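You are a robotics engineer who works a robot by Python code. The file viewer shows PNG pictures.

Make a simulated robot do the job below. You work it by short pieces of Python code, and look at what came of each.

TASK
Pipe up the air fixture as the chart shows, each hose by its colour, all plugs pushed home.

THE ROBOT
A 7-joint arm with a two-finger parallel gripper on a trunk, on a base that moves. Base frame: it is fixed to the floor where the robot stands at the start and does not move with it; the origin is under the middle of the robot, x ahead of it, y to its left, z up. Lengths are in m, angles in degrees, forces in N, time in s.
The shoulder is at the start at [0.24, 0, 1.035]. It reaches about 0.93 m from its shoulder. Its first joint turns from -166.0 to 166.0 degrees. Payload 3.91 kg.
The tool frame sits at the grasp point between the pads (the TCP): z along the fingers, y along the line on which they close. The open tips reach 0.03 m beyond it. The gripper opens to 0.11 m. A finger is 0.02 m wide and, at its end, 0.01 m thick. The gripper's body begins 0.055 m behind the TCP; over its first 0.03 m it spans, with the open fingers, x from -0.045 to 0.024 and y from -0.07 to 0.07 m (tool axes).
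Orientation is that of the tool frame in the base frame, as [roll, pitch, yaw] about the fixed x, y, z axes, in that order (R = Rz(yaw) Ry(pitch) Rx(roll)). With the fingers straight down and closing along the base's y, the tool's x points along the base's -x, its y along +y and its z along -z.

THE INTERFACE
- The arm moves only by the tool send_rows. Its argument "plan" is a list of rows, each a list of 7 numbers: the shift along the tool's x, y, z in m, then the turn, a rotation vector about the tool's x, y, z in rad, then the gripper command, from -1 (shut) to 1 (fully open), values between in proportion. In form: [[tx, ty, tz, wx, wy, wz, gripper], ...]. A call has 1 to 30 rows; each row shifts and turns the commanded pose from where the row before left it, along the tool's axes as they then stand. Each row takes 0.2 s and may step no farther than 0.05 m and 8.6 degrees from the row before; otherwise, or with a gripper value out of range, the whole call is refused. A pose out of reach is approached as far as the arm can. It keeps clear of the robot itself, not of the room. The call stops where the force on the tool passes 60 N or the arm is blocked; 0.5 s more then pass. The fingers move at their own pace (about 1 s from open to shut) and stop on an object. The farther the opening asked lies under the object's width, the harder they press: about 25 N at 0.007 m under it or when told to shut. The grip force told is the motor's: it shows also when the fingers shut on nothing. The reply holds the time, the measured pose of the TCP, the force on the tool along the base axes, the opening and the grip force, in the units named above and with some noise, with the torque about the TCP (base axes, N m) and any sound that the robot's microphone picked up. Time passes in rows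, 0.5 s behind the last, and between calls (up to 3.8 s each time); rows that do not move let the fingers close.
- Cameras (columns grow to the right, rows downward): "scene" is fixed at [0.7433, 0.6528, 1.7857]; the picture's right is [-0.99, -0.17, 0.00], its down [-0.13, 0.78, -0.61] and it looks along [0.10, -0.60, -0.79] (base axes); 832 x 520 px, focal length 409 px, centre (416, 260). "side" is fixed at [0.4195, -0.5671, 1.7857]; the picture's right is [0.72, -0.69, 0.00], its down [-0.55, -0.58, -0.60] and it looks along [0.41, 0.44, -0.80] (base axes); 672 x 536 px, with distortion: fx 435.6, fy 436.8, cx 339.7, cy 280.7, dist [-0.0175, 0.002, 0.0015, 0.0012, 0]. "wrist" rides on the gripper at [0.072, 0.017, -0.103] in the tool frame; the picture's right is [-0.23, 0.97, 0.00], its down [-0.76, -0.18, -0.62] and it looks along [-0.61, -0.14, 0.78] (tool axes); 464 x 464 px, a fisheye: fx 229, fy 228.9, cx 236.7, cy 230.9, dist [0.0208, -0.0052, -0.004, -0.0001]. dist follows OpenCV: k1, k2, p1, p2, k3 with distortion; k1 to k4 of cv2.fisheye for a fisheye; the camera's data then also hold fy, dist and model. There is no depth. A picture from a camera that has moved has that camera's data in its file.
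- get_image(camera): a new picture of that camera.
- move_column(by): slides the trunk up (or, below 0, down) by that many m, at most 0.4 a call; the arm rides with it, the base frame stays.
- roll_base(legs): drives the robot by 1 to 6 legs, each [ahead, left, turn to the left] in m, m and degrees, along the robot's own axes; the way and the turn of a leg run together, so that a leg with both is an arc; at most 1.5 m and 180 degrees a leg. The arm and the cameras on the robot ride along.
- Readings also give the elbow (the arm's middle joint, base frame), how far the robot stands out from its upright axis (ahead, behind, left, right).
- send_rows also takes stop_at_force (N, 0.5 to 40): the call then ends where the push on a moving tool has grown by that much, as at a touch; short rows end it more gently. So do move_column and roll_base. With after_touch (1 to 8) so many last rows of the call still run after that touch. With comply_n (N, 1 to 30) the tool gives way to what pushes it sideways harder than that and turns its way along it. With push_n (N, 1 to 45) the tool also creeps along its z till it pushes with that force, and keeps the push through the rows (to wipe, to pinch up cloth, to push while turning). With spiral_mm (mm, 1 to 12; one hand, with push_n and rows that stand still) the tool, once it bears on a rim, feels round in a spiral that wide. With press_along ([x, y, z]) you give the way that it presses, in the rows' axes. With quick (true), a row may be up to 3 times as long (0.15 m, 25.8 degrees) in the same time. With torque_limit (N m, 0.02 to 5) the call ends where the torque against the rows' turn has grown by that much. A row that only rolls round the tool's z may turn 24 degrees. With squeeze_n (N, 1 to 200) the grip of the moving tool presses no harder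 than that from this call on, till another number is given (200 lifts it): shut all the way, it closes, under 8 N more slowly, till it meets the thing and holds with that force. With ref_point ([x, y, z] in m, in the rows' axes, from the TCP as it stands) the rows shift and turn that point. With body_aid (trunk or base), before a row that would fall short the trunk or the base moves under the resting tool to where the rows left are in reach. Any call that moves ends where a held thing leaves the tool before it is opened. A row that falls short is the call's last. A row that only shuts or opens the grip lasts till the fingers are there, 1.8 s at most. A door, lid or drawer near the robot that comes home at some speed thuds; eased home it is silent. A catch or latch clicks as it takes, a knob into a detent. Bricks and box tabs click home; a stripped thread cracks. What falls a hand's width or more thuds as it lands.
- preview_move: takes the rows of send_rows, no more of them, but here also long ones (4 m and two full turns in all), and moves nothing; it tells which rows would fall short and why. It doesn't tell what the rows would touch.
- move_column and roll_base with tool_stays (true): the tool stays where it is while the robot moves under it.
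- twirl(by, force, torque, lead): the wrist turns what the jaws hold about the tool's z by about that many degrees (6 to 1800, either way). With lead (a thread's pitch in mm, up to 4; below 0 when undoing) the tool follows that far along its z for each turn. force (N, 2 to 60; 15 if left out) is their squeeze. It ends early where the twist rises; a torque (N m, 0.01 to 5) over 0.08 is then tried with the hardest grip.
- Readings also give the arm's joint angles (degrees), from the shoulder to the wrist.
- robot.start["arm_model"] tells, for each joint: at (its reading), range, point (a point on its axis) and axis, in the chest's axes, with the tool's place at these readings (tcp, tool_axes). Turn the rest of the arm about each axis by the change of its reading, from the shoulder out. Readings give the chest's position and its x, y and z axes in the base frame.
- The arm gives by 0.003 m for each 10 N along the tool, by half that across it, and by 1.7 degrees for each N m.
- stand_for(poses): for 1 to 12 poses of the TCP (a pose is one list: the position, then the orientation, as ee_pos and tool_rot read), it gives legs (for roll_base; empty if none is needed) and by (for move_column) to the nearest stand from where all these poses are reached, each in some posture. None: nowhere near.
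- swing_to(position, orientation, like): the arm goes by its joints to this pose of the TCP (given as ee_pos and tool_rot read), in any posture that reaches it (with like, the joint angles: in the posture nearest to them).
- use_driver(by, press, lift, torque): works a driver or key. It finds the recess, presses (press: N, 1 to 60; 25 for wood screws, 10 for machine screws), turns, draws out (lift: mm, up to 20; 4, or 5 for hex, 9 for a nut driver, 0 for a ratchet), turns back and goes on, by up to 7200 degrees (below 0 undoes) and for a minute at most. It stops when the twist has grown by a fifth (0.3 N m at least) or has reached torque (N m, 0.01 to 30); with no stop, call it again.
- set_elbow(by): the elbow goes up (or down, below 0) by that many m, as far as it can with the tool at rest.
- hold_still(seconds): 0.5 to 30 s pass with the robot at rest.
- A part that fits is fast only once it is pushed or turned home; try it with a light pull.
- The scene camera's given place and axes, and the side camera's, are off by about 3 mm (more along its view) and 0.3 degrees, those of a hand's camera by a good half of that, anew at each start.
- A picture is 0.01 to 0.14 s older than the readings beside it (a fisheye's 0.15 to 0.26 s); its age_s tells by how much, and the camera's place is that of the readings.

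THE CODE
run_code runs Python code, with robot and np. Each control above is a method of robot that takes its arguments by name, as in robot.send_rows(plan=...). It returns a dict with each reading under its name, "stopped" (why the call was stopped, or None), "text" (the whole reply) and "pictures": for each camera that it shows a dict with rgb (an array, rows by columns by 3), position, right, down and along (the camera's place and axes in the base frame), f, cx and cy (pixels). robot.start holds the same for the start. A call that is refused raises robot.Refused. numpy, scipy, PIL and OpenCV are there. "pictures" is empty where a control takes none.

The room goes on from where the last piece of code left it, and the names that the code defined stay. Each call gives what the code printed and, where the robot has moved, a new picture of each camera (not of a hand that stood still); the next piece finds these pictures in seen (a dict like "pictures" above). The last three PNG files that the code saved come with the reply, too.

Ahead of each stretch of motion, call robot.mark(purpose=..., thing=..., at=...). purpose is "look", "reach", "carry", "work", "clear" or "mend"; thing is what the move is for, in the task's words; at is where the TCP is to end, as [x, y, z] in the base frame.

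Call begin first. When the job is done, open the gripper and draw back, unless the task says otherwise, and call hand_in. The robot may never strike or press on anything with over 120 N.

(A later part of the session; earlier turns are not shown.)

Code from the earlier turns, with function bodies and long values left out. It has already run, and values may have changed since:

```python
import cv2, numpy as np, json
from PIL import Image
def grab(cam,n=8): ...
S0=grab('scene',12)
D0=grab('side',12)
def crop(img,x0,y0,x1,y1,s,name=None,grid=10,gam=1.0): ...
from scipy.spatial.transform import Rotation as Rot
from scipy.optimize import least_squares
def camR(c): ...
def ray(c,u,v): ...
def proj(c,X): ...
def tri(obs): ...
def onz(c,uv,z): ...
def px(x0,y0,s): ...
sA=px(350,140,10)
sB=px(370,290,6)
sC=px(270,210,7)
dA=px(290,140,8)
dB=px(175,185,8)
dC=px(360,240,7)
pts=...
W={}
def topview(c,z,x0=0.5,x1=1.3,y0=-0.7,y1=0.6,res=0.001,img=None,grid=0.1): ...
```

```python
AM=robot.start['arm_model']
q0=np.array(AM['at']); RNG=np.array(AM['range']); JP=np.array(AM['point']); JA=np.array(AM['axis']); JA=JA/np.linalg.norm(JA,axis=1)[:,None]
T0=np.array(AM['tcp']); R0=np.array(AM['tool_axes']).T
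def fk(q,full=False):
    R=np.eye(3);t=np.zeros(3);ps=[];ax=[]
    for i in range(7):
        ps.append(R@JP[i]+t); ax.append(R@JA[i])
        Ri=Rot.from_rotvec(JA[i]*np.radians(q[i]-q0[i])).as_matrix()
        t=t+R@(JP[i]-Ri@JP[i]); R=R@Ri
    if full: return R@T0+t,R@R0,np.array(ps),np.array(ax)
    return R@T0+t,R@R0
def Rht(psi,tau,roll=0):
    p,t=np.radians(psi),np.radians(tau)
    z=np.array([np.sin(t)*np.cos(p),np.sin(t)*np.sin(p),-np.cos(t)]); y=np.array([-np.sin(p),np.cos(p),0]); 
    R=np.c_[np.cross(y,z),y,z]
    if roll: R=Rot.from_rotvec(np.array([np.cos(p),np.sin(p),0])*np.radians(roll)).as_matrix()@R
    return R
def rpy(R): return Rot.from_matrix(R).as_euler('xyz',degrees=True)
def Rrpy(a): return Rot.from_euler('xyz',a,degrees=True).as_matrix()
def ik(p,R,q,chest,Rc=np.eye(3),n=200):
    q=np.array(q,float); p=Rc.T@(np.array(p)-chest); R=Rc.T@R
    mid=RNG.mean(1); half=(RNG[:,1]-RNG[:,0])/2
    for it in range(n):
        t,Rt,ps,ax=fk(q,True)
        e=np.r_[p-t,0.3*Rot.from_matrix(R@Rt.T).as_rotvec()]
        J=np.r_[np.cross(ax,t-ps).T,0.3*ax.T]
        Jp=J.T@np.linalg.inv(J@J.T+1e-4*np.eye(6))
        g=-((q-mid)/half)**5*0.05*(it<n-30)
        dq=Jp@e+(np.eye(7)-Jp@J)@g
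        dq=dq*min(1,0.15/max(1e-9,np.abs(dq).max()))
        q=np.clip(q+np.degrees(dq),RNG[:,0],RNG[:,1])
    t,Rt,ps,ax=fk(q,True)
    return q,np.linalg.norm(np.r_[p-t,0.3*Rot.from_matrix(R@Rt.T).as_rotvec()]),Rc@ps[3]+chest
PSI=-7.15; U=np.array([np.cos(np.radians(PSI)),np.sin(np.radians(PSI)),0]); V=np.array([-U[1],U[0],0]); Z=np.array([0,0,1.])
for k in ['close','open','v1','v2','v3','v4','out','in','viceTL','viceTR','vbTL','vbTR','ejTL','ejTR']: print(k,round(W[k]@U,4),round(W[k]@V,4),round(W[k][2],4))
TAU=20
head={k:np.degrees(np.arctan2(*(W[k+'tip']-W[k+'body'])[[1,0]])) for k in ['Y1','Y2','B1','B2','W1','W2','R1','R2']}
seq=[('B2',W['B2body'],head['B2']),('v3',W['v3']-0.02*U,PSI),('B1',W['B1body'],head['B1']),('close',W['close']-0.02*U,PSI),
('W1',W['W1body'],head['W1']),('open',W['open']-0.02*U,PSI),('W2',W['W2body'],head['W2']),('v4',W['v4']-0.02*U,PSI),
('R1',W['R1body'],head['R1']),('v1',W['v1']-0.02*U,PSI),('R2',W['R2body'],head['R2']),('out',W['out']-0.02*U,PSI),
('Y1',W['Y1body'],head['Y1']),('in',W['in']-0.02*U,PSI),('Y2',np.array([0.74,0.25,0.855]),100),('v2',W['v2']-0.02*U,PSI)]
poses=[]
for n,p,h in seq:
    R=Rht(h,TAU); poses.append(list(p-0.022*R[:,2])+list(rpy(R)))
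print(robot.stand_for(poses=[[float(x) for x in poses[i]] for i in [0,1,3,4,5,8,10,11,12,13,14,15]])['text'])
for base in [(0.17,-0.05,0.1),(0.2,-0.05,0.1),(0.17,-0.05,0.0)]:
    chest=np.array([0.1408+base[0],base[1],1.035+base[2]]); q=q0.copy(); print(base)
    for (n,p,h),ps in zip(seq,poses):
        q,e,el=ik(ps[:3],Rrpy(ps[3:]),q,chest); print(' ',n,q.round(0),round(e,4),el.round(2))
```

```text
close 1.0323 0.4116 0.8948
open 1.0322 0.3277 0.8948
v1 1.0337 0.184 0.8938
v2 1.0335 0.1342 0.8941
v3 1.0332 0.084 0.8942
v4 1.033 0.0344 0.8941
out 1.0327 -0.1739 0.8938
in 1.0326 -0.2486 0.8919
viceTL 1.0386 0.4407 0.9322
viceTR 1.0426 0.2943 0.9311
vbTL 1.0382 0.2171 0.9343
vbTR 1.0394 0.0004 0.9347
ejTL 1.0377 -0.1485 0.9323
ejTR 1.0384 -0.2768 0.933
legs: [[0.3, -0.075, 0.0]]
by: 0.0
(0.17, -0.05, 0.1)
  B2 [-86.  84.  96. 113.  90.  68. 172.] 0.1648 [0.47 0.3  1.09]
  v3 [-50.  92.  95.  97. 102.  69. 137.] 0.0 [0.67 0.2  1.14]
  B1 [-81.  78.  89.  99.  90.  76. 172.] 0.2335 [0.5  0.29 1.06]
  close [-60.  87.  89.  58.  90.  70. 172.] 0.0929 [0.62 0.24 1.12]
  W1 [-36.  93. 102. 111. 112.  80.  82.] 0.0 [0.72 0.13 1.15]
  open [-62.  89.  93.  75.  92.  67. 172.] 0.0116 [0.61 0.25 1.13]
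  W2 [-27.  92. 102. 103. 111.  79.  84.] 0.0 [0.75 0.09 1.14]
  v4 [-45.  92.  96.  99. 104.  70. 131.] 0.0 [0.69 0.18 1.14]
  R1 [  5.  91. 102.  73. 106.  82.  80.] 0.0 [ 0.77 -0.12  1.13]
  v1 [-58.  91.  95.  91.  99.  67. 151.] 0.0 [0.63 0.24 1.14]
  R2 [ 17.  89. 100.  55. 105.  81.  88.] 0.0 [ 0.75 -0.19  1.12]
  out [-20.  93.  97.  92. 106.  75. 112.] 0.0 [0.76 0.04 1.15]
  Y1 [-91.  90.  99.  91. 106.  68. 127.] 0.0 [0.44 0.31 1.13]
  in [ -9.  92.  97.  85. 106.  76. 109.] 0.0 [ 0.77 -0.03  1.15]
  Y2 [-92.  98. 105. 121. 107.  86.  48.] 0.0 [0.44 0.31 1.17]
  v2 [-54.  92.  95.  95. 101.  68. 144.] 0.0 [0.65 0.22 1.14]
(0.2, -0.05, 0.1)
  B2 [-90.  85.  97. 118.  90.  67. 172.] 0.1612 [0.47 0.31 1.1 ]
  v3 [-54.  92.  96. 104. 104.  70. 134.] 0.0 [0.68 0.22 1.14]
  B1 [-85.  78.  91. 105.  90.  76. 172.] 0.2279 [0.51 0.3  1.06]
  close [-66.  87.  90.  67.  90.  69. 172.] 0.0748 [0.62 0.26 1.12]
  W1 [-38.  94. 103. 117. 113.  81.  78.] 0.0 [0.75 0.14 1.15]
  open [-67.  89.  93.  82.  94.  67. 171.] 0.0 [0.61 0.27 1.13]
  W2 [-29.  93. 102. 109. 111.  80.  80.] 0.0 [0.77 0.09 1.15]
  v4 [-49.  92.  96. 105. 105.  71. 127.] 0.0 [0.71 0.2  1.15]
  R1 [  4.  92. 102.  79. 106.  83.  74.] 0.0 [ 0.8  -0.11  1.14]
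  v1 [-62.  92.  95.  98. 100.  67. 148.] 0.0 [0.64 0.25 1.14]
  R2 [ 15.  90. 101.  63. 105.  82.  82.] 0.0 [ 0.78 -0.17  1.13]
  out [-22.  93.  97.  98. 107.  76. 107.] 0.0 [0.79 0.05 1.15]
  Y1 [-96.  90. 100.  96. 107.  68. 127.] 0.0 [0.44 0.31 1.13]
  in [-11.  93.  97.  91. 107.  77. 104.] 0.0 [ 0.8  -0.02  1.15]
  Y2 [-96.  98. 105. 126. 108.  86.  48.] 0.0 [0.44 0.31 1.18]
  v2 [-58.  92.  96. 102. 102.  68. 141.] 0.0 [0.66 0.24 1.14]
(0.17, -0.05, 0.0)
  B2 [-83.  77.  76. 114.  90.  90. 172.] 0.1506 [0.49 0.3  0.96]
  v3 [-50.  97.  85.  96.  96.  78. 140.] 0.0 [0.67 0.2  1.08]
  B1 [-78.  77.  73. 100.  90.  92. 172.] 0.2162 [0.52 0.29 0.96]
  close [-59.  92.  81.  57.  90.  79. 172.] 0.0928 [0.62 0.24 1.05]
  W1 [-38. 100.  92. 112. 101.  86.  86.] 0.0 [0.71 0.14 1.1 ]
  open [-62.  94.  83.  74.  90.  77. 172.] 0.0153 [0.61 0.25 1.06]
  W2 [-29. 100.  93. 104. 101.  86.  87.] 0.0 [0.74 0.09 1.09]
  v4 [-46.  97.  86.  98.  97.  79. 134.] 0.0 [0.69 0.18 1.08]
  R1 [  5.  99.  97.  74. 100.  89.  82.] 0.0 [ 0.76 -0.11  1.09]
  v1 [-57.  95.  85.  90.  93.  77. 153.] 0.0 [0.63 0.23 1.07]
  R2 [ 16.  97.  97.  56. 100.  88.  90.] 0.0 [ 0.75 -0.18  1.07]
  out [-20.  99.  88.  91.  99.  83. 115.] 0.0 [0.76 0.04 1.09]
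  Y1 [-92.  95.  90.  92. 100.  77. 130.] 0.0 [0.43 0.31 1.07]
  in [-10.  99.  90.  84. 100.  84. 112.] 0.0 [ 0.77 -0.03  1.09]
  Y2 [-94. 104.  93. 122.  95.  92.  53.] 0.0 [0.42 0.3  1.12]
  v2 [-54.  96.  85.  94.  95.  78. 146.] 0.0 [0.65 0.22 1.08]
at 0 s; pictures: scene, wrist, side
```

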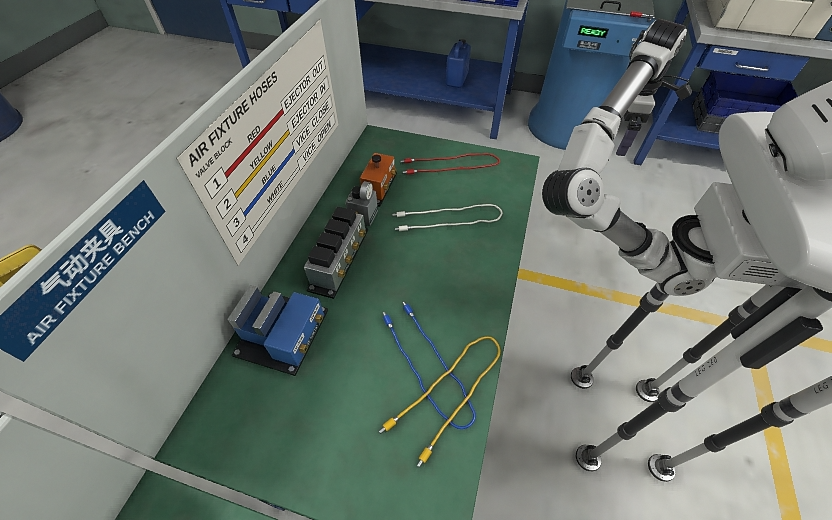

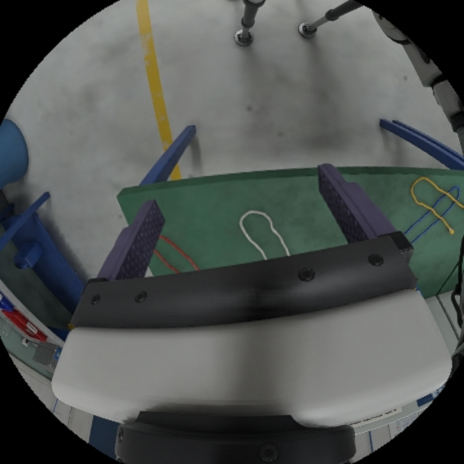

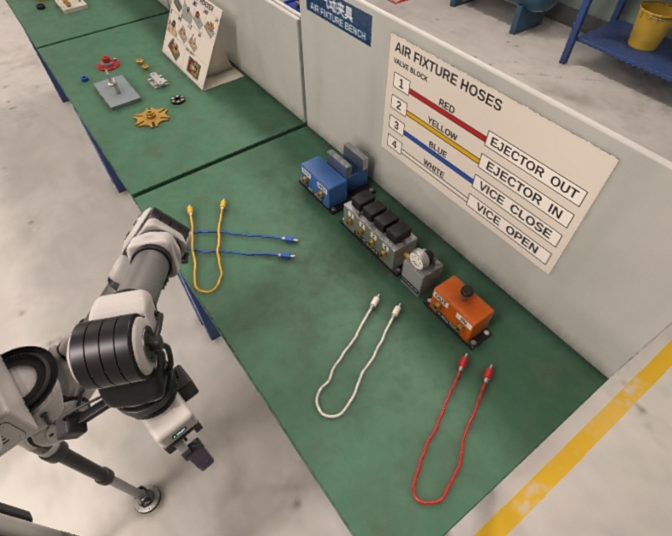

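```python
chest=np.array([0.1408+0.2,-0.05,1.135])
q=np.array([-80,92,96,110,-80,-68,20.])
for (n,p,h),ps in zip(seq,poses):
    q,e,el=ik(ps[:3],Rrpy(ps[3:]),q,chest); print(' ',n,q.round(0),round(e,4),el.round(2))
R=Rht(head['B2'],TAU)
for hz in (0.10,0.15,0.25):
  for qi in ([-80,92,96,110,-80,-68,20.],[-60,120,60,110,-120,-90,20.]):
    p=W['B2body']-0.022*R[:,2]+hz*Z
    q1,e,el=ik(p,R,np.array(qi),chest,n=30)
    a=fk(q0)[0]+chest; b=p; d=(b-a)/np.linalg.norm(b-a); dev=[];tr=[]
    for s in np.linspace(0,1,21):
        t=fk(q0+(q1-q0)*s)[0]+chest; tr.append(t); dev.append(np.linalg.norm((t-a)-d*np.clip((t-a)@d,0,np.linalg.norm(b-a))))
    print(hz,q1.round(0),round(e,4),'dev',round(max(dev),3),'min z',np.min(np.array(tr)[:,2]).round(3),np.array(tr)[::4].round(2).tolist())
```

```text
B2 [-91.  78.  93. 118. -86. -74.  23.] 0.0 [0.47 0.3  1.06]
  v3 [-54.  83.  89. 104. -70. -78. -44.] 0.0 [0.68 0.22 1.09]
  B1 [-85.  77.  90. 105. -89. -77.  36.] 0.0 [0.5  0.3  1.06]
  close [-65.  80.  79.  67. -78. -76.   7.] 0.0 [0.62 0.26 1.08]
  W1 [-39.  87.  99. 117. -64. -86. -99.] 0.0 [0.74 0.15 1.11]
  open [-67.  81.  84.  82. -78. -75.  -7.] 0.0 [0.61 0.26 1.08]
  W2 [-30.  87.  98. 109. -65. -86. -98.] 0.0 [0.77 0.1  1.11]
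  v4 [-49.  85.  90. 105. -70. -78. -50.] 0.0 [0.7 0.2 1.1]
  R1 [   3.   85.   94.   79.  -67.  -89. -103.] 0.0 [ 0.8  -0.11  1.1 ]
  v1 [-62.  82.  87.  98. -73. -76. -30.] 0.0 [0.64 0.25 1.09]
  R2 [ 14.  83.  90.  63. -64. -89. -96.] 0.0 [ 0.78 -0.17  1.09]
  out [-22.  87.  91.  98. -68. -83. -71.] 0.0 [0.79 0.05 1.11]
  Y1 [-97.  81.  91.  96. -65. -77. -50.] 0.0 [0.43 0.31 1.08]
  in [-11.  86.  91.  91. -67. -84. -74.] 0.0 [ 0.8  -0.01  1.11]
  Y2 [ -98.   92.  102.  126.  -69.  -91. -130.] 0.0 [0.43 0.31 1.14]
  v2 [-58.  83.  89. 102. -72. -77. -37.] 0.0 [0.66 0.24 1.09]
0.1 [ -90.   92.   86.  119. -101.  -74.   22.] 0.0 dev 0.328 min z 0.977 [[0.6, -0.32, 1.3], [0.58, -0.35, 1.32], [0.71, -0.37, 1.4], [0.95, -0.24, 1.36], [1.02, -0.02, 1.16], [0.85, 0.12, 0.98]]
0.1 [ -90.   91.   85.  119. -100.  -75.   21.] 0.0 dev 0.329 min z 0.977 [[0.6, -0.32, 1.3], [0.58, -0.35, 1.32], [0.72, -0.36, 1.4], [0.95, -0.24, 1.36], [1.02, -0.02, 1.16], [0.85, 0.12, 0.98]]
0.15 [ -90.   95.   80.  117. -107.  -78.   21.] 0.0 dev 0.33 min z 1.027 [[0.6, -0.32, 1.3], [0.57, -0.35, 1.33], [0.7, -0.37, 1.42], [0.94, -0.24, 1.39], [1.02, -0.02, 1.2], [0.85, 0.12, 1.03]]
0.15 [ -90.   94.   79.  117. -105.  -79.   21.] 0.0 dev 0.332 min z 1.027 [[0.6, -0.32, 1.3], [0.57, -0.35, 1.33], [0.71, -0.36, 1.42], [0.94, -0.24, 1.39], [1.02, -0.02, 1.2], [0.85, 0.12, 1.03]]
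0.25 [ -89.  102.   70.  111. -117.  -85.   21.] 0.0 dev 0.34 min z 1.127 [[0.6, -0.32, 1.3], [0.56, -0.35, 1.35], [0.69, -0.37, 1.47], [0.93, -0.24, 1.46], [1.01, -0.02, 1.28], [0.85, 0.12, 1.13]]
0.25 [ -88.  100.   68.  111. -115.  -88.   20.] 0.0 dev 0.342 min z 1.127 [[0.6, -0.32, 1.3], [0.56, -0.36, 1.35], [0.7, -0.36, 1.48], [0.94, -0.24, 1.46], [1.01, -0.02, 1.28], [0.85, 0.12, 1.13]]
at 0 s; pictures: none, as the robot has not moved
```

```python
PD={n:ps for (n,p,h),ps in zip(seq,poses)}
for base,names in [((0.24,0.27,0.1),['B1','close','B2','v3','W1','open','W2','v4']),((0.24,0.31,0.1),['B1','close','B2','v3','W1','open','W2','v4']),((0.24,0.27,0.0),['B1','close','B2','v3','W1','open','W2','v4']),((0.2,-0.05,0.1),['R1','v1','R2','out','Y1','in','Y2','v2'])]:
    chest=np.array([0.1408+base[0],base[1],1.035+base[2]]); q=q0.copy(); print(base)
    for n in names:
        ps=PD[n]; q,e,el=ik(ps[:3],Rrpy(ps[3:]),q,chest); print(' ',n,q.round(0),round(e,4),el.round(2))
# q7 over elbow swivel at B1
chest=np.array([0.1408+0.24,0.27,1.135]); ps=PD['B1']
for q2 in (80,90,100,110,120):
    f=lambda x:(lambda t,R:np.r_[t+chest-ps[:3],0.3*Rot.from_matrix(Rrpy(ps[3:])@R.T).as_rotvec()])(*fk(np.r_[x[0],q2,x[1:]]))
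    s=least_squares(f,[-50,95,110,90,70,160.]); print(q2,s.x.round(0),round(s.cost,6))
```

```text
(0.24, 0.27, 0.1)
  B1 [-54.  93. 103. 127. 103.  59. 157.] 0.0 [0.72 0.54 1.15]
  close [-54.  92.  96. 104. 103.  70. 134.] 0.0 [0.72 0.54 1.15]
  B2 [-49.  93. 103. 134. 110.  63. 139.] 0.0 [0.74 0.52 1.15]
  v3 [-12.  93.  97.  92. 107.  77. 104.] 0.0 [0.84 0.31 1.15]
  W1 [ 12.  93. 103.  80. 104.  85.  66.] 0.0 [0.82 0.16 1.14]
  open [-45.  93.  96. 106. 106.  72. 124.] 0.0 [0.76 0.5  1.15]
  W2 [ 22.  90. 102.  64. 104.  84.  76.] 0.0 [0.8  0.1  1.13]
  v4 [ -5.  93.  97.  86. 106.  78. 103.] 0.0 [0.84 0.27 1.15]
(0.24, 0.31, 0.1)
  B1 [-47.  93. 102. 125. 104.  60. 152.] 0.0 [0.75 0.55 1.14]
  close [-50.  92.  96. 104. 104.  71. 130.] 0.0 [0.74 0.56 1.15]
  B2 [-41.  92. 103. 131. 111.  64. 134.] 0.0 [0.77 0.52 1.14]
  v3 [ -6.  93.  97.  86. 106.  78. 104.] 0.0 [0.84 0.31 1.15]
  W1 [ 19.  91. 103.  71. 103.  85.  69.] 0.0 [0.81 0.16 1.14]
  open [-40.  93.  96. 104. 106.  73. 120.] 0.0 [0.78 0.51 1.15]
  W2 [ 30.  89. 101.  50. 104.  84.  81.] 0.0 [0.77 0.1  1.12]
  v4 [  2.  93.  97.  79. 106.  78. 103.] 0.0 [0.84 0.26 1.15]
(0.24, 0.27, 0.0)
  B1 [-55.  92.  85. 128.  92.  74. 160.] 0.0 [0.71 0.55 1.05]
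  close [-54.  97.  85. 103.  96.  79. 137.] 0.0 [0.72 0.54 1.08]
  B2 [-50.  94.  85. 135.  96.  74. 143.] 0.0 [0.74 0.52 1.06]
  v3 [-13. 100.  89.  91.  99.  85. 108.] 0.0 [0.83 0.31 1.1 ]
  W1 [ 11. 101.  98.  81.  97.  91.  69.] 0.0 [0.82 0.17 1.1 ]
  open [-46.  98.  85. 104.  97.  80. 127.] 0.0 [0.75 0.5  1.09]
  W2 [21. 99. 98. 65. 98. 90. 78.] 0.0 [0.8  0.11 1.08]
  v4 [ -5. 100.  90.  85.  99.  85. 106.] 0.0 [0.84 0.27 1.1 ]
(0.2, -0.05, 0.1)
  R1 [  4.  92. 102.  79. 106.  83.  74.] 0.0 [ 0.8  -0.11  1.14]
  v1 [-62.  92.  95.  98. 100.  67. 148.] 0.0 [0.64 0.25 1.14]
  R2 [ 15.  90. 101.  63. 105.  82.  82.] 0.0 [ 0.78 -0.17  1.13]
  out [-22.  93.  97.  98. 107.  76. 107.] 0.0 [0.79 0.05 1.15]
  Y1 [-96.  90. 100.  96. 107.  68. 127.] 0.0 [0.44 0.31 1.13]
  in [-11.  93.  97.  91. 107.  77. 104.] 0.0 [ 0.8  -0.02  1.15]
  Y2 [-96.  98. 105. 126. 108.  86.  48.] 0.0 [0.44 0.31 1.18]
  v2 [-58.  92.  96. 102. 102.  68. 141.] 0.0 [0.66 0.24 1.14]
80 [-56.  96. 127. 108.  72. 161.] 0.0
90 [-54. 101. 127. 104.  62. 158.] 0.0
100 [-52. 106. 127. 100.  52. 156.] 0.0
110 [-48. 113. 127.  96.  42. 154.] 0.0
120 [-43. 121. 127.  92.  31. 152.] 0.0
at 0 s; pictures: none, as the robot has not moved
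```

```python
from scipy.interpolate import CubicSpline, PchipInterpolator
from scipy.spatial.transform import Slerp
def G(w): return float(np.clip(w/0.055-1,-1,1))
ST={'r':robot.start}
def pose(r=None):
    r=r or ST['r']; return np.array(r['ee_pos'],float),Rrpy(r['tool_rot'])
def rows_from(p0,R0_,poses_,grips):
    rows=[];p=p0;R=R0_
    for (p1,R1),g in zip(poses_,grips):
        rows.append([float(x) for x in np.r_[R.T@(p1-p),Rot.from_matrix(R.T@R1).as_rotvec(),g]]); p,R=p1,R1
    return rows
def path(p0,R0_,wps,R1,step=0.04,astep=7.5,rot=(0,1),ease=True,minn=1,Rfun=None):
    """smooth path through wps (last = goal); the turn runs over the fraction rot of the way"""
    P=np.array([p0]+list(wps)); s=np.r_[0,np.cumsum(np.linalg.norm(np.diff(P,axis=0),axis=1)+1e-6)]
    cs=PchipInterpolator(s,P) if len(P)>2 else (lambda t:np.array([np.interp(t,s,P[:,i]) for i in range(3)]).T)
    tt=np.linspace(0,s[-1],600); Q=cs(tt); L=np.r_[0,np.cumsum(np.linalg.norm(np.diff(Q,axis=0),axis=1)+1e-12)]
    f=L/L[-1]; a=np.clip((f-rot[0])/(rot[1]-rot[0]),0,1); a=0.5*a+0.5*(3*a**2-2*a**3)
    if Rfun is None:
        w=Rot.from_matrix(R0_.T@R1).as_rotvec(); Rfun=lambda x:R0_@Rot.from_rotvec(w*x).as_matrix()
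    ang=sum(np.degrees(Rot.from_matrix(Rfun(x).T@Rfun(x+0.05)).magnitude()) for x in np.arange(0,1,0.05))
    c=np.r_[0,np.cumsum(np.maximum(np.diff(L)/step,np.diff(a)*ang/astep))]
    n=max(minn,int(np.ceil(c[-1]+(1.0 if ease else 0))))
    if ease and n>=3:
        wts=np.ones(n); wts[0]=0.55; wts[-1]=0.45; x=np.cumsum(wts)/wts.sum()
    else: x=np.arange(1,n+1)/n
    ff=np.interp(x*c[-1],c,f)
    return [(np.array([np.interp(v,f,Q[:,i]) for i in range(3)]),Rfun(float(np.interp(v,f,a)))) for v in ff]
def show(r):
    ST['r']=r; print(r['text'])
def send(rows,**kw):
    r=robot.send_rows(plan=rows,**kw); show(r); return r
def mark(purpose,thing,at): robot.mark(purpose=purpose,thing=thing,at=[round(float(x),3) for x in at])
p,R=pose()
R1=Rht(head['B1'],TAU); tgt=W['B1body']-0.022*R1[:,2]-np.array([0.23,0.25,0.1])
ps=path(p,R,[tgt+[0,0,0.08],tgt],R1)
r=robot.preview_move(plan=rows_from(p,R,ps,[1]*len(ps))); print(len(ps),{k:v for k,v in r.items() if k!='pictures'})
```

```text
16 {'stopped': None, 'text': 'every row is in reach', 'every row is in reach': ''}
at 0 s; pictures: scene, wrist, side
```

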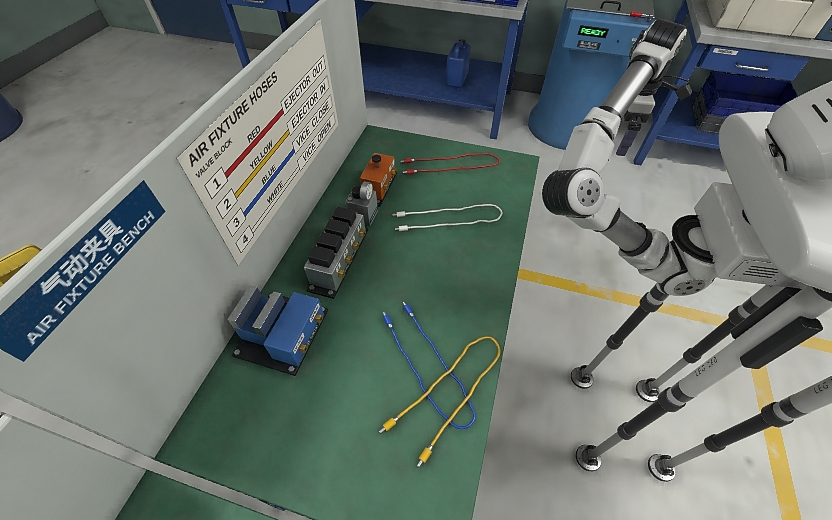

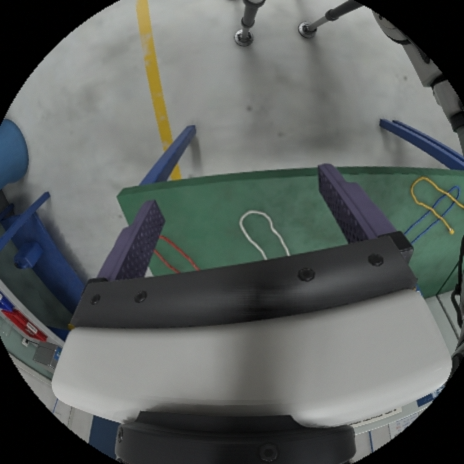

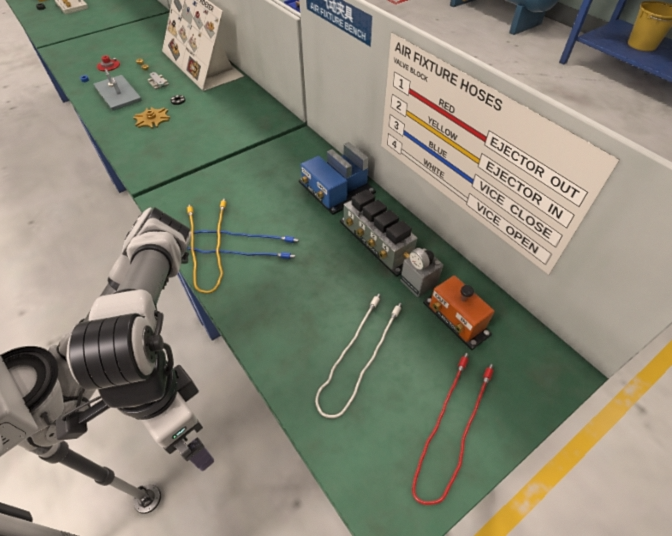

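```python
mark('reach','blue hose',[0.63,-0.02,1.30])
r=robot.roll_base(legs=[[0.225,0.25,0.0]]); show(r)
if r['stopped'] is None:
    r=robot.move_column(by=0.10); show(r)
```

```text
t: 2.9
ee_pos: [0.6241, -0.0154, 1.2035]
tool_rot: [-180.0, -0.1, -179.7]
force: [-0.2, 0.6, 0.6]
torque: [0.03, -0.02, -0.01]
gripper_width: 0.1102
grip_force: 0.1
joint angles: [-7.7, 119.6, 47.6, 106.8, 44.9, 114.7, 58.8]
elbow: [0.7659, 0.2678, 1.2365]
trunk travel left (down, up): [-0.55, 0.132]
robot x, y, heading: [0.2229, 0.2514, 0.5]
stands out: [0.62, 0.34, 0.34, 0.34]
chest position: [0.3643, 0.2525, 1.0364]
chest axes: [[1.0, 0.0062, -0.0001], [-0.0062, 1.0, -0.0001], [0.0001, 0.0001, 1.0]]
t: 4.6
ee_pos: [0.6248, -0.0145, 1.302]
tool_rot: [-180.0, 0.0, -179.6]
force: [-0.2, 0.6, -0.8]
torque: [-0.02, -0.01, 0.01]
gripper_width: 0.1102
grip_force: 0.0
joint angles: [-7.7, 119.6, 47.6, 106.8, 44.9, 114.7, 58.8]
elbow: [0.768, 0.2697, 1.3316]
trunk travel left (down, up): [-0.65, 0.032]
robot x, y, heading: [0.2231, 0.2516, 0.5]
stands out: [0.62, 0.34, 0.34, 0.34]
chest position: [0.3632, 0.2521, 1.1338]
chest axes: [[1.0, 0.0061, -0.0002], [-0.0061, 1.0, 0.0], [0.0002, 0.0, 1.0]]
at 5 s; pictures: scene, wrist, side
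```

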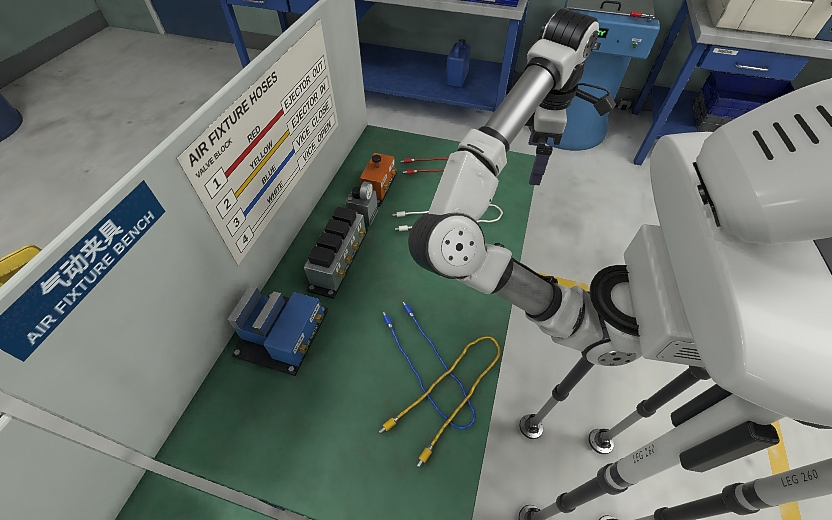

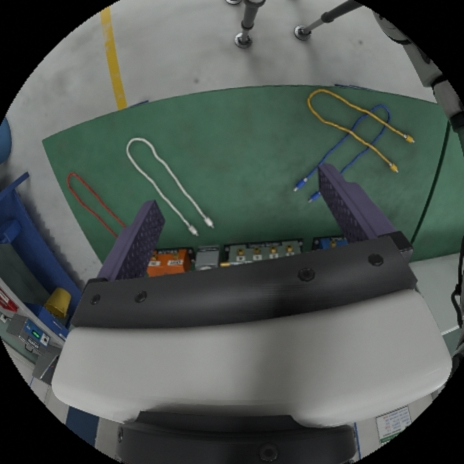

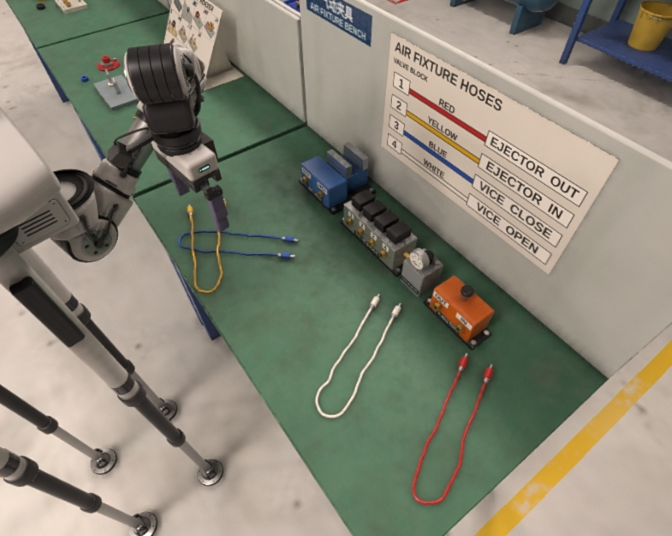

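```python
TAU=15; ZT=0.846; ZP=0.855; DZ=0.0255
def grasp_pose(c,h,tau=None):
    R=Rht(h,TAU if tau is None else tau); d=np.array([np.cos(np.radians(h)),np.sin(np.radians(h)),0])
    return np.array(c)-0.001*d-DZ*R[:,2],R
def preview(rows):
    t=robot.preview_move(plan=rows)['text']; print('preview:',t); return t.startswith('every row is in reach')
p,R=pose()
g,Rg=grasp_pose([W['B1body'][0],W['B1body'][1],ZP],head['B1'])
pre=g-0.04*Rg[:,2]
ps=path(p,R,[g-0.13*Rg[:,2],pre],Rg,rot=(0,0.9))
n=len(ps); rows=rows_from(p,R,ps,[G(w) for w in np.interp(np.arange(n),[0,n*0.6],[0.11,0.04])])
print(n,pre)
if preview(rows):
    mark('reach','blue hose, first plug',g); r=send(rows)
    Wc=grab('wrist',6); crop(Wc['f32'],130,90,350,310,4,'a.png',grid=20,gam=0.8)
```

```text
15 [0.89198198 0.16525481 0.91826814]
preview: every row is in reach
t: 8.1
ee_pos: [0.8918, 0.1658, 0.919]
tool_rot: [-179.9, 14.9, 126.6]
force: [0.8, 0.7, 0.0]
torque: [-0.03, 0.04, 0.01]
gripper_width: 0.0397
grip_force: 0.1
joint angles: [-55.5, 81.8, 88.4, 124.2, 99.6, 81.5, 165.3]
elbow: [0.695, 0.5284, 1.084]
joints allow a turn about the tool's z of: [0.0, -350.0]
trunk travel left (down, up): [-0.65, 0.032]
robot x, y, heading: [0.2231, 0.2516, 0.5]
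stands out: [0.718, 0.34, 0.341, 0.34]
chest position: [0.3629, 0.2522, 1.1333]
chest axes: [[1.0, 0.0062, 0.0001], [-0.0062, 1.0, 0.0], [-0.0001, 0.0, 1.0]]
at 8 s; pictures: scene, wrist, side, a.png
```

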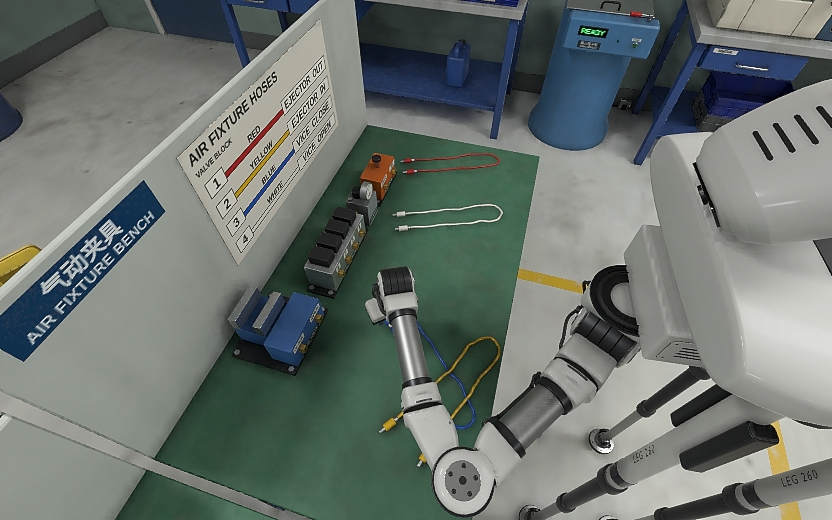

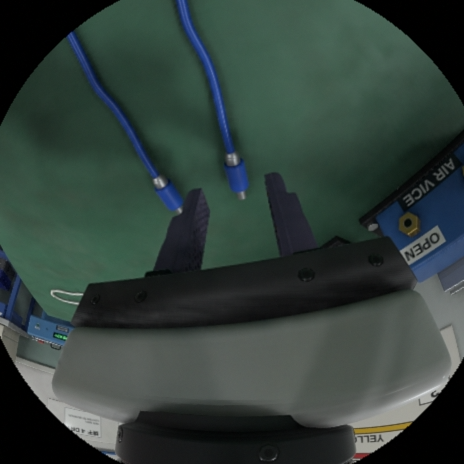

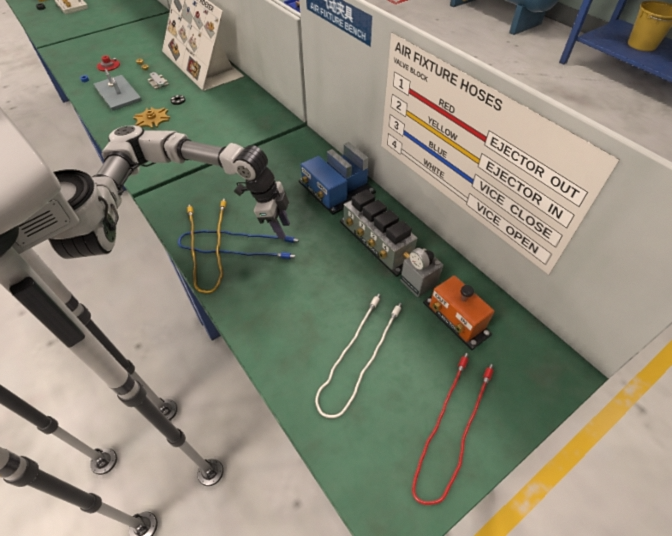

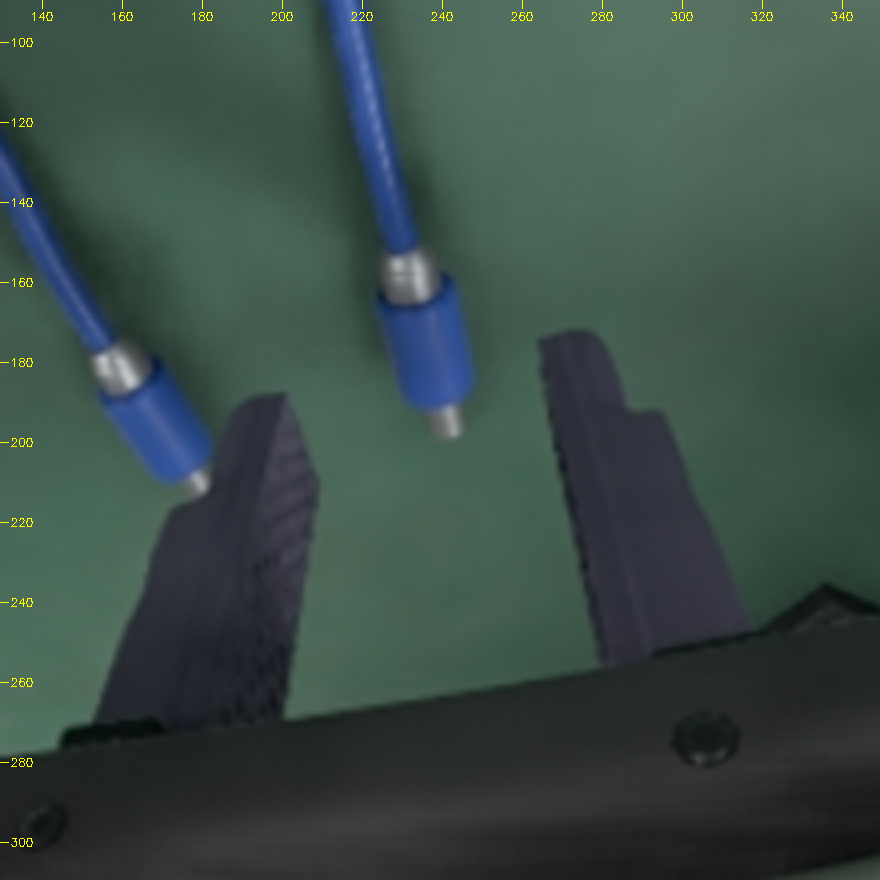

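```python
cs=[robot.get_image(camera='wrist')['pictures']['wrist'] for i in range(5)]
for c in cs: print(c['position'],c['along'],c['right'])
print(r['pictures'].keys())
p,R=pose(); c=cs[0]
print('cam in tool',R.T@(c['position']-p), camR(c)@R)
c0=robot.start['pictures']['wrist']; pp,RR=pose(robot.start); print('cam in tool',RR.T@(c0['position']-pp), camR(c0)@RR)
def draw(img,x0,y0,s,uv,col=(255,0,0),rad=2,line=False,closed=False):
    q=np.round(((np.array(uv)-[x0,y0]+0.5)*s-0.5)*16).astype(np.int32)
    if line: cv2.polylines(img,[q],closed,col,1,cv2.LINE_AA,4)
    else:
        for a in q: cv2.circle(img,(int(a[0]),int(a[1])),rad*16,col,-1,cv2.LINE_AA,4)
im=crop(Wc['f32'],140,130,320,270,6,None,grid=20,gam=0.7)
for sy in (-1,1):
    w=0.02*sy
    F=np.array([[0.01,w,-0.03],[0.01,w,0.03],[-0.01,w,0.03],[-0.01,w,-0.03]])
    draw(im,140,130,6,proj(Wc,p+F@R.T),line=True)
for k in ['B1body','B1tip','B1fer','B2body','B2tip','B2fer']: draw(im,140,130,6,proj(Wc,W[k]),(0,255,0))
Image.fromarray(im).save('a.png')
im=crop(Wc['f32'],350,170,464,290,8,None,grid=20,gam=0.7)
draw(im,350,170,8,proj(Wc,W['open']),(0,255,0)); draw(im,350,170,8,proj(Wc,W['viceplateR']),(0,255,0))
Image.fromarray(im).save('b.png')
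```

```text
[0.8475 0.2534 0.9996] [ 0.357  -0.7163 -0.5995] [0.9122 0.4055 0.0586]
[0.8475 0.2534 0.9996] [ 0.357  -0.7163 -0.5995] [0.9122 0.4055 0.0586]
[0.8475 0.2534 0.9996] [ 0.357  -0.7163 -0.5995] [0.9122 0.4055 0.0586]
[0.8475 0.2534 0.9996] [ 0.357  -0.7163 -0.5995] [0.9122 0.4055 0.0586]
[0.8475 0.2534 0.9996] [ 0.357  -0.7163 -0.5995] [0.9122 0.4055 0.0586]
dict_keys([])
cam in tool [ 0.07276191  0.0164851  -0.10279376] [[-0.22601865  0.97412051 -0.0021938 ]
 [-0.761668   -0.17812777 -0.62300269]
 [-0.60727047 -0.13913928  0.78221662]]
cam in tool [ 0.07270608  0.01537344 -0.10257326] [[-2.26008367e-01  9.74125354e-01 -1.14671679e-04]
 [-7.61491572e-01 -1.76748277e-01 -6.23610963e-01]
 [-6.07495518e-01 -1.40853974e-01  7.81734836e-01]]
at 8 s; pictures: a.png, b.png
```

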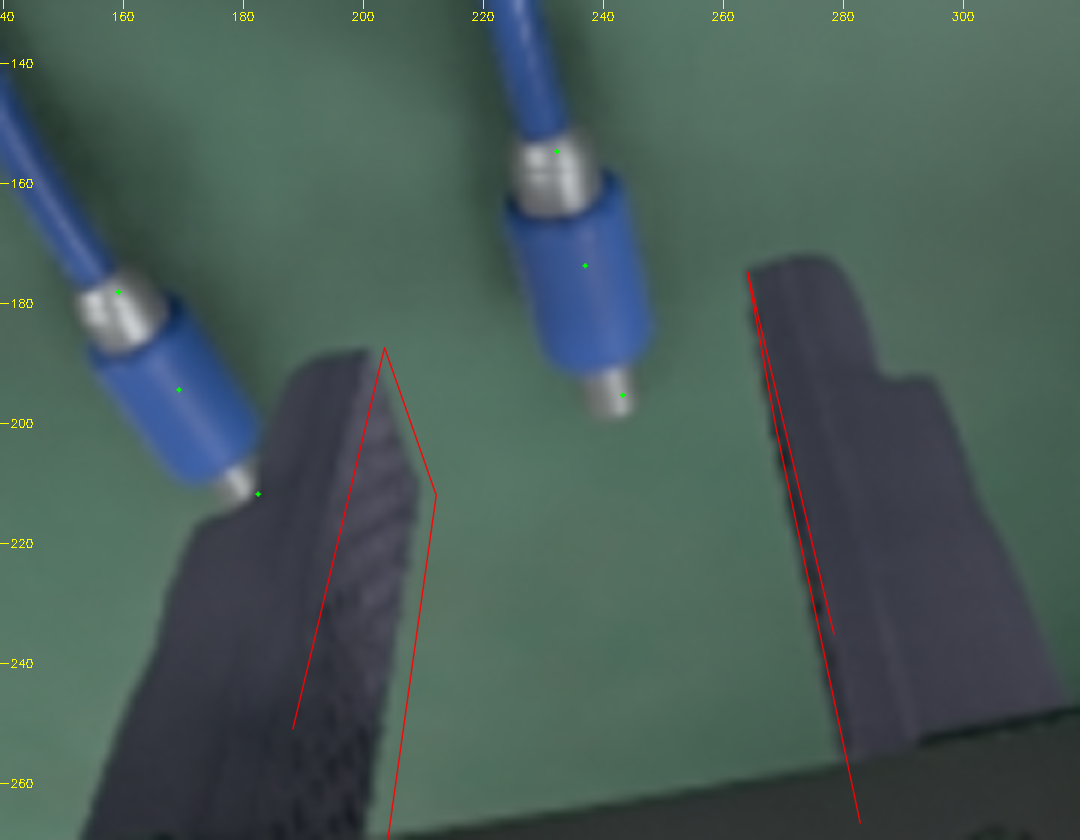

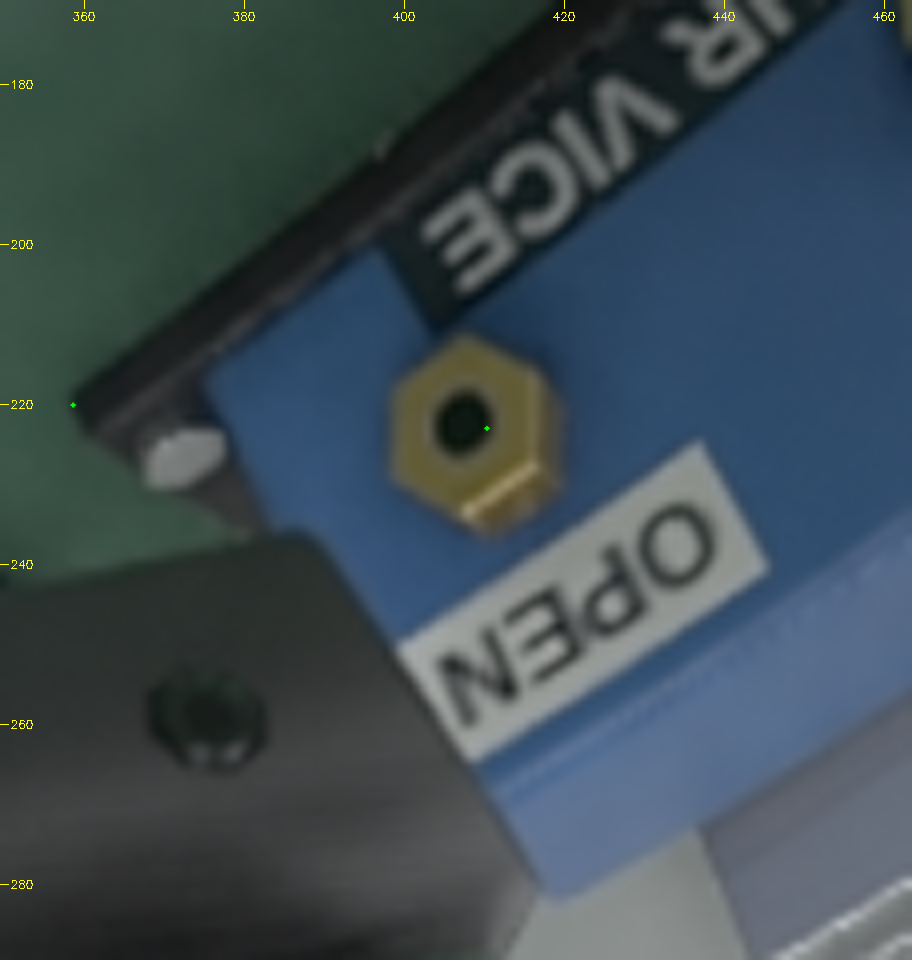

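```python
CT=[]  # camera-in-tool samples
def note_cam(r,c):
    p,R=pose(r); CT.append((R.T@(np.array(c['position'])-p),camR(c)@R))
note_cam(robot.start,c0); note_cam(ST['r'],Wc)
def cam_in_tool():
    return np.mean([a for a,b in CT]+[np.array([0.0722,0.0168,-0.103])]*2,0), Rot.from_matrix([b for a,b in CT]).mean().as_matrix()
def dirv(h,pit=0):
    h,pit=np.radians(h),np.radians(pit); return np.array([np.cos(h)*np.cos(pit),np.sin(h)*np.cos(pit),np.sin(pit)])
def circ(cn,d,rad,n=48):
    a=np.cross(d,[0,0,1.]); a/=np.linalg.norm(a); b=np.cross(a,d); t=np.linspace(0,2*np.pi,n,endpoint=False)
    return cn+rad*(np.outer(np.cos(t),a)+np.outer(np.sin(t),b))
PM=dict(L=0.026,r=0.008,Lt=0.013,rt=0.0032,Lf=0.009,rf=0.0052)
def plug_parts(cn,d,m=None):
    m=m or PM; h=m['L']/2
    return [(cn+h*d,cn+(h+m['Lt'])*d,m['rt']),(cn-h*d,cn+h*d,m['r']),(cn-(h+m['Lf'])*d,cn-h*d,m['rf'])]
def draw_plug(im,c,x0,y0,s,cn,d,col=(255,60,0),m=None):
    for a,b,rad in plug_parts(cn,d,m):
        uv=proj(c,np.r_[circ(a,d,rad),circ(b,d,rad)]).astype(np.float32)
        draw(im,x0,y0,s,cv2.convexHull(uv)[:,0],col,line=True,closed=True)
def view(c,cn,half=35,s=12,gam=0.7):
    u,v=proj(c,cn)[0]; x0=max(0,int(u)-half); y0=max(0,int(v)-half)
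    return crop(c['f32'],x0,y0,x0+2*half,y0+2*half,s,None,grid=10,gam=gam),x0,y0,s
im,x0,y0,s=view(Wc,W['B1body'])
Image.fromarray(im).save('a.png')
cn=onz(Wc,(235.9,175.5),ZP); print(cn)
draw_plug(im,Wc,x0,y0,s,cn,dirv(head['B1']))
Image.fromarray(im).save('b.png'); print(x0,y0,s)
print(tri([(Wc,(235.9,175.5)),(S0,pts['B1body'][0]),(D0,pts['B1body'][1])]))
print(tri([(Wc,(168.3,196)),(S0,pts['B2body'][0]),(D0,pts['B2body'][1])]))
```

```text
[0.90271067 0.14851407 0.855     ]
202 138 12
(array([0.90233396, 0.15034064, 0.85621941]), np.float64(0.002196296196962624))
(array([0.85594933, 0.10991566, 0.85677071]), np.float64(0.0027331518373217697))
at 8 s; pictures: a.png, b.png
```

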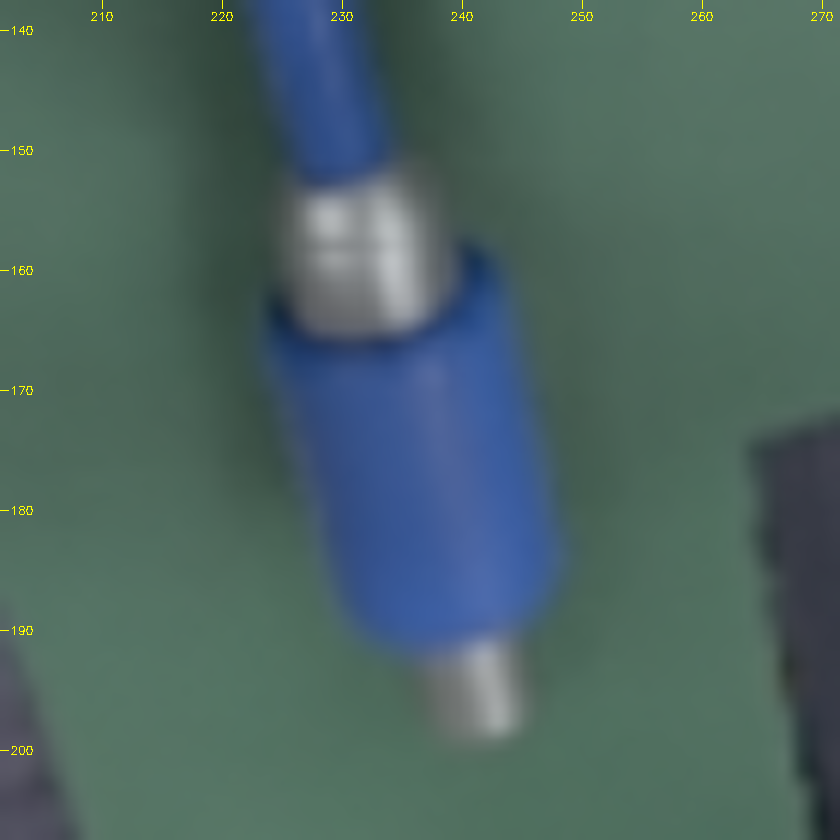

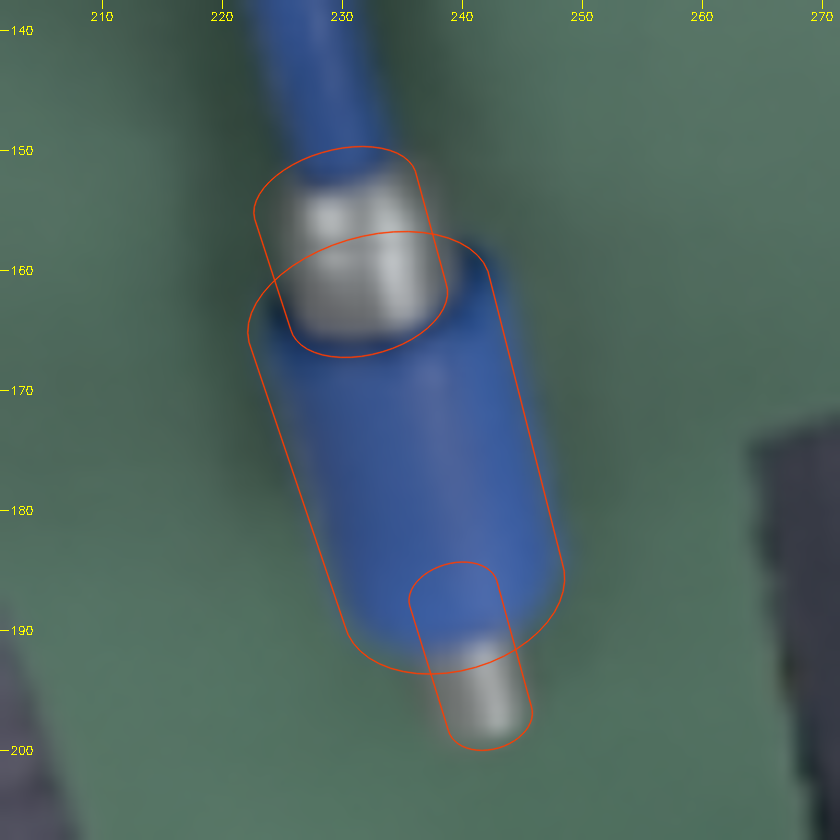

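```python
def true_pose(c):
    t,Rc=cam_in_tool(); R=camR(c).T@Rc; return np.array(c['position'])-R@t,R
p,R=true_pose(Wc); print(p,rpy(R))
g,Rg=grasp_pose([0.9028,0.1492,ZP],-54.0)
ps=path(p,R,[g],Rg,step=0.012,ease=False)
rows=rows_from(p,R,ps,[G(0.032)]*len(ps))
if preview(rows):
    mark('reach','blue hose, first plug',g); r=send(rows,stop_at_force=4); print(g)
```

```text
[0.89182049 0.16616344 0.91884624] [-179.96312606   14.89180813  126.59968711]
preview: every row is in reach
t: 10.5
ee_pos: [0.8977, 0.1551, 0.8807]
tool_rot: [-180.0, 14.9, 126.0]
force: [0.3, 0.7, 1.3]
torque: [0.01, 0.01, 0.03]
gripper_width: 0.0321
grip_force: 0.2
joint angles: [-53.5, 79.7, 93.0, 122.0, 104.0, 78.5, 165.5]
elbow: [0.7011, 0.5176, 1.0664]
joints allow a turn about the tool's z of: [10.0, -350.0]
trunk travel left (down, up): [-0.649, 0.033]
robot x, y, heading: [0.2231, 0.2516, 0.4]
stands out: [0.724, 0.34, 0.34, 0.34]
chest position: [0.3629, 0.2522, 1.1333]
chest axes: [[1.0, 0.0061, 0.0001], [-0.0061, 1.0, 0.0], [-0.0001, 0.0, 1.0]]
stopped in row 4: the force on the tool changed by as much as was asked; the commanded pose now lies on the row's line, as far along as the tool got
[0.8983329  0.15534844 0.87963111]
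at 11 s; pictures: scene, wrist, side
```

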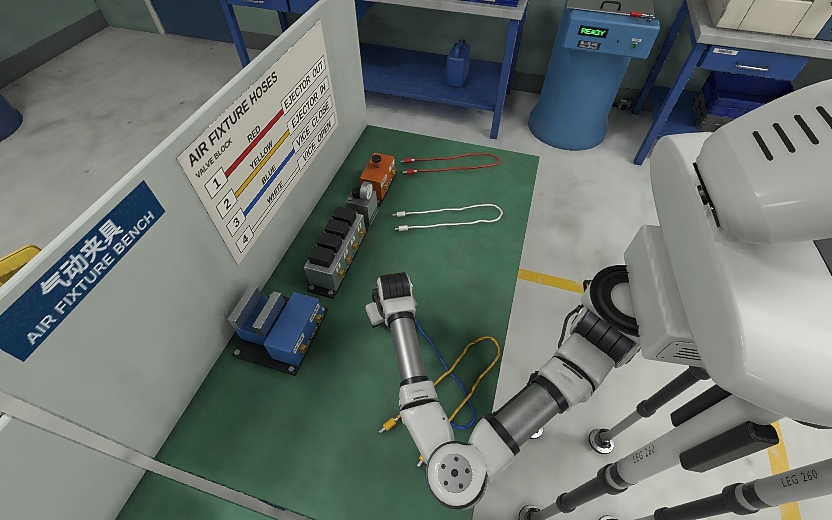

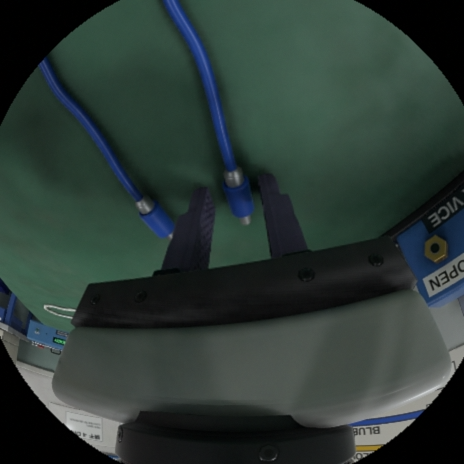

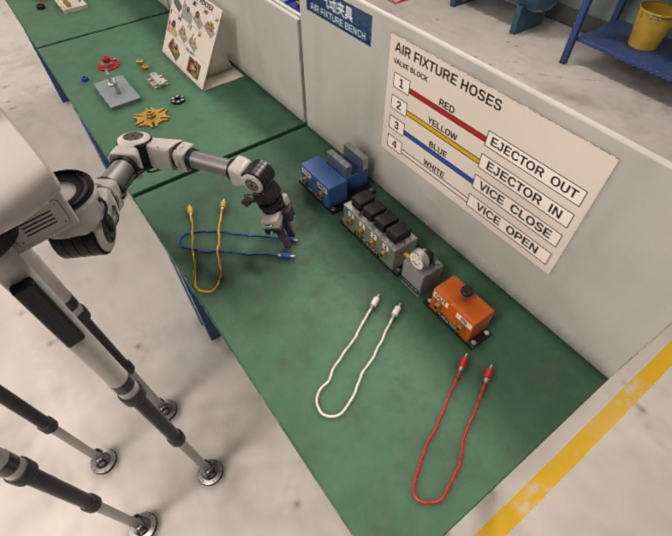

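```python
Wa=Wc; Wc=grab('wrist',6); note_cam(ST['r'],Wc); p,R=true_pose(Wc); print(p,rpy(R))
ZT=0.849; ZP=0.857
cn=onz(Wa,(236.2,174.6),ZP); print(cn, R.T@(cn-p))
im,x0,y0,s=view(Wc,cn,half=42,s=10,gam=0.6)
draw_plug(im,Wc,x0,y0,s,cn,dirv(-55.5))
for sy in (-1,1):
    w=0.016*sy
    F=np.array([[0.01,w,-0.03],[0.01,w,0.03],[-0.01,w,0.03],[-0.01,w,-0.03]])
    draw(im,x0,y0,s,proj(Wc,p+F@R.T),(255,255,0),line=True)
Image.fromarray(im).save('a.png')
```

```text
[0.89677191 0.1548731  0.88073479] [-179.9984424    14.84924091  126.01490718]
[0.90179399 0.15090153 0.857     ] [0.00012315 0.00172758 0.02452214]
at 11 s; pictures: a.png
```

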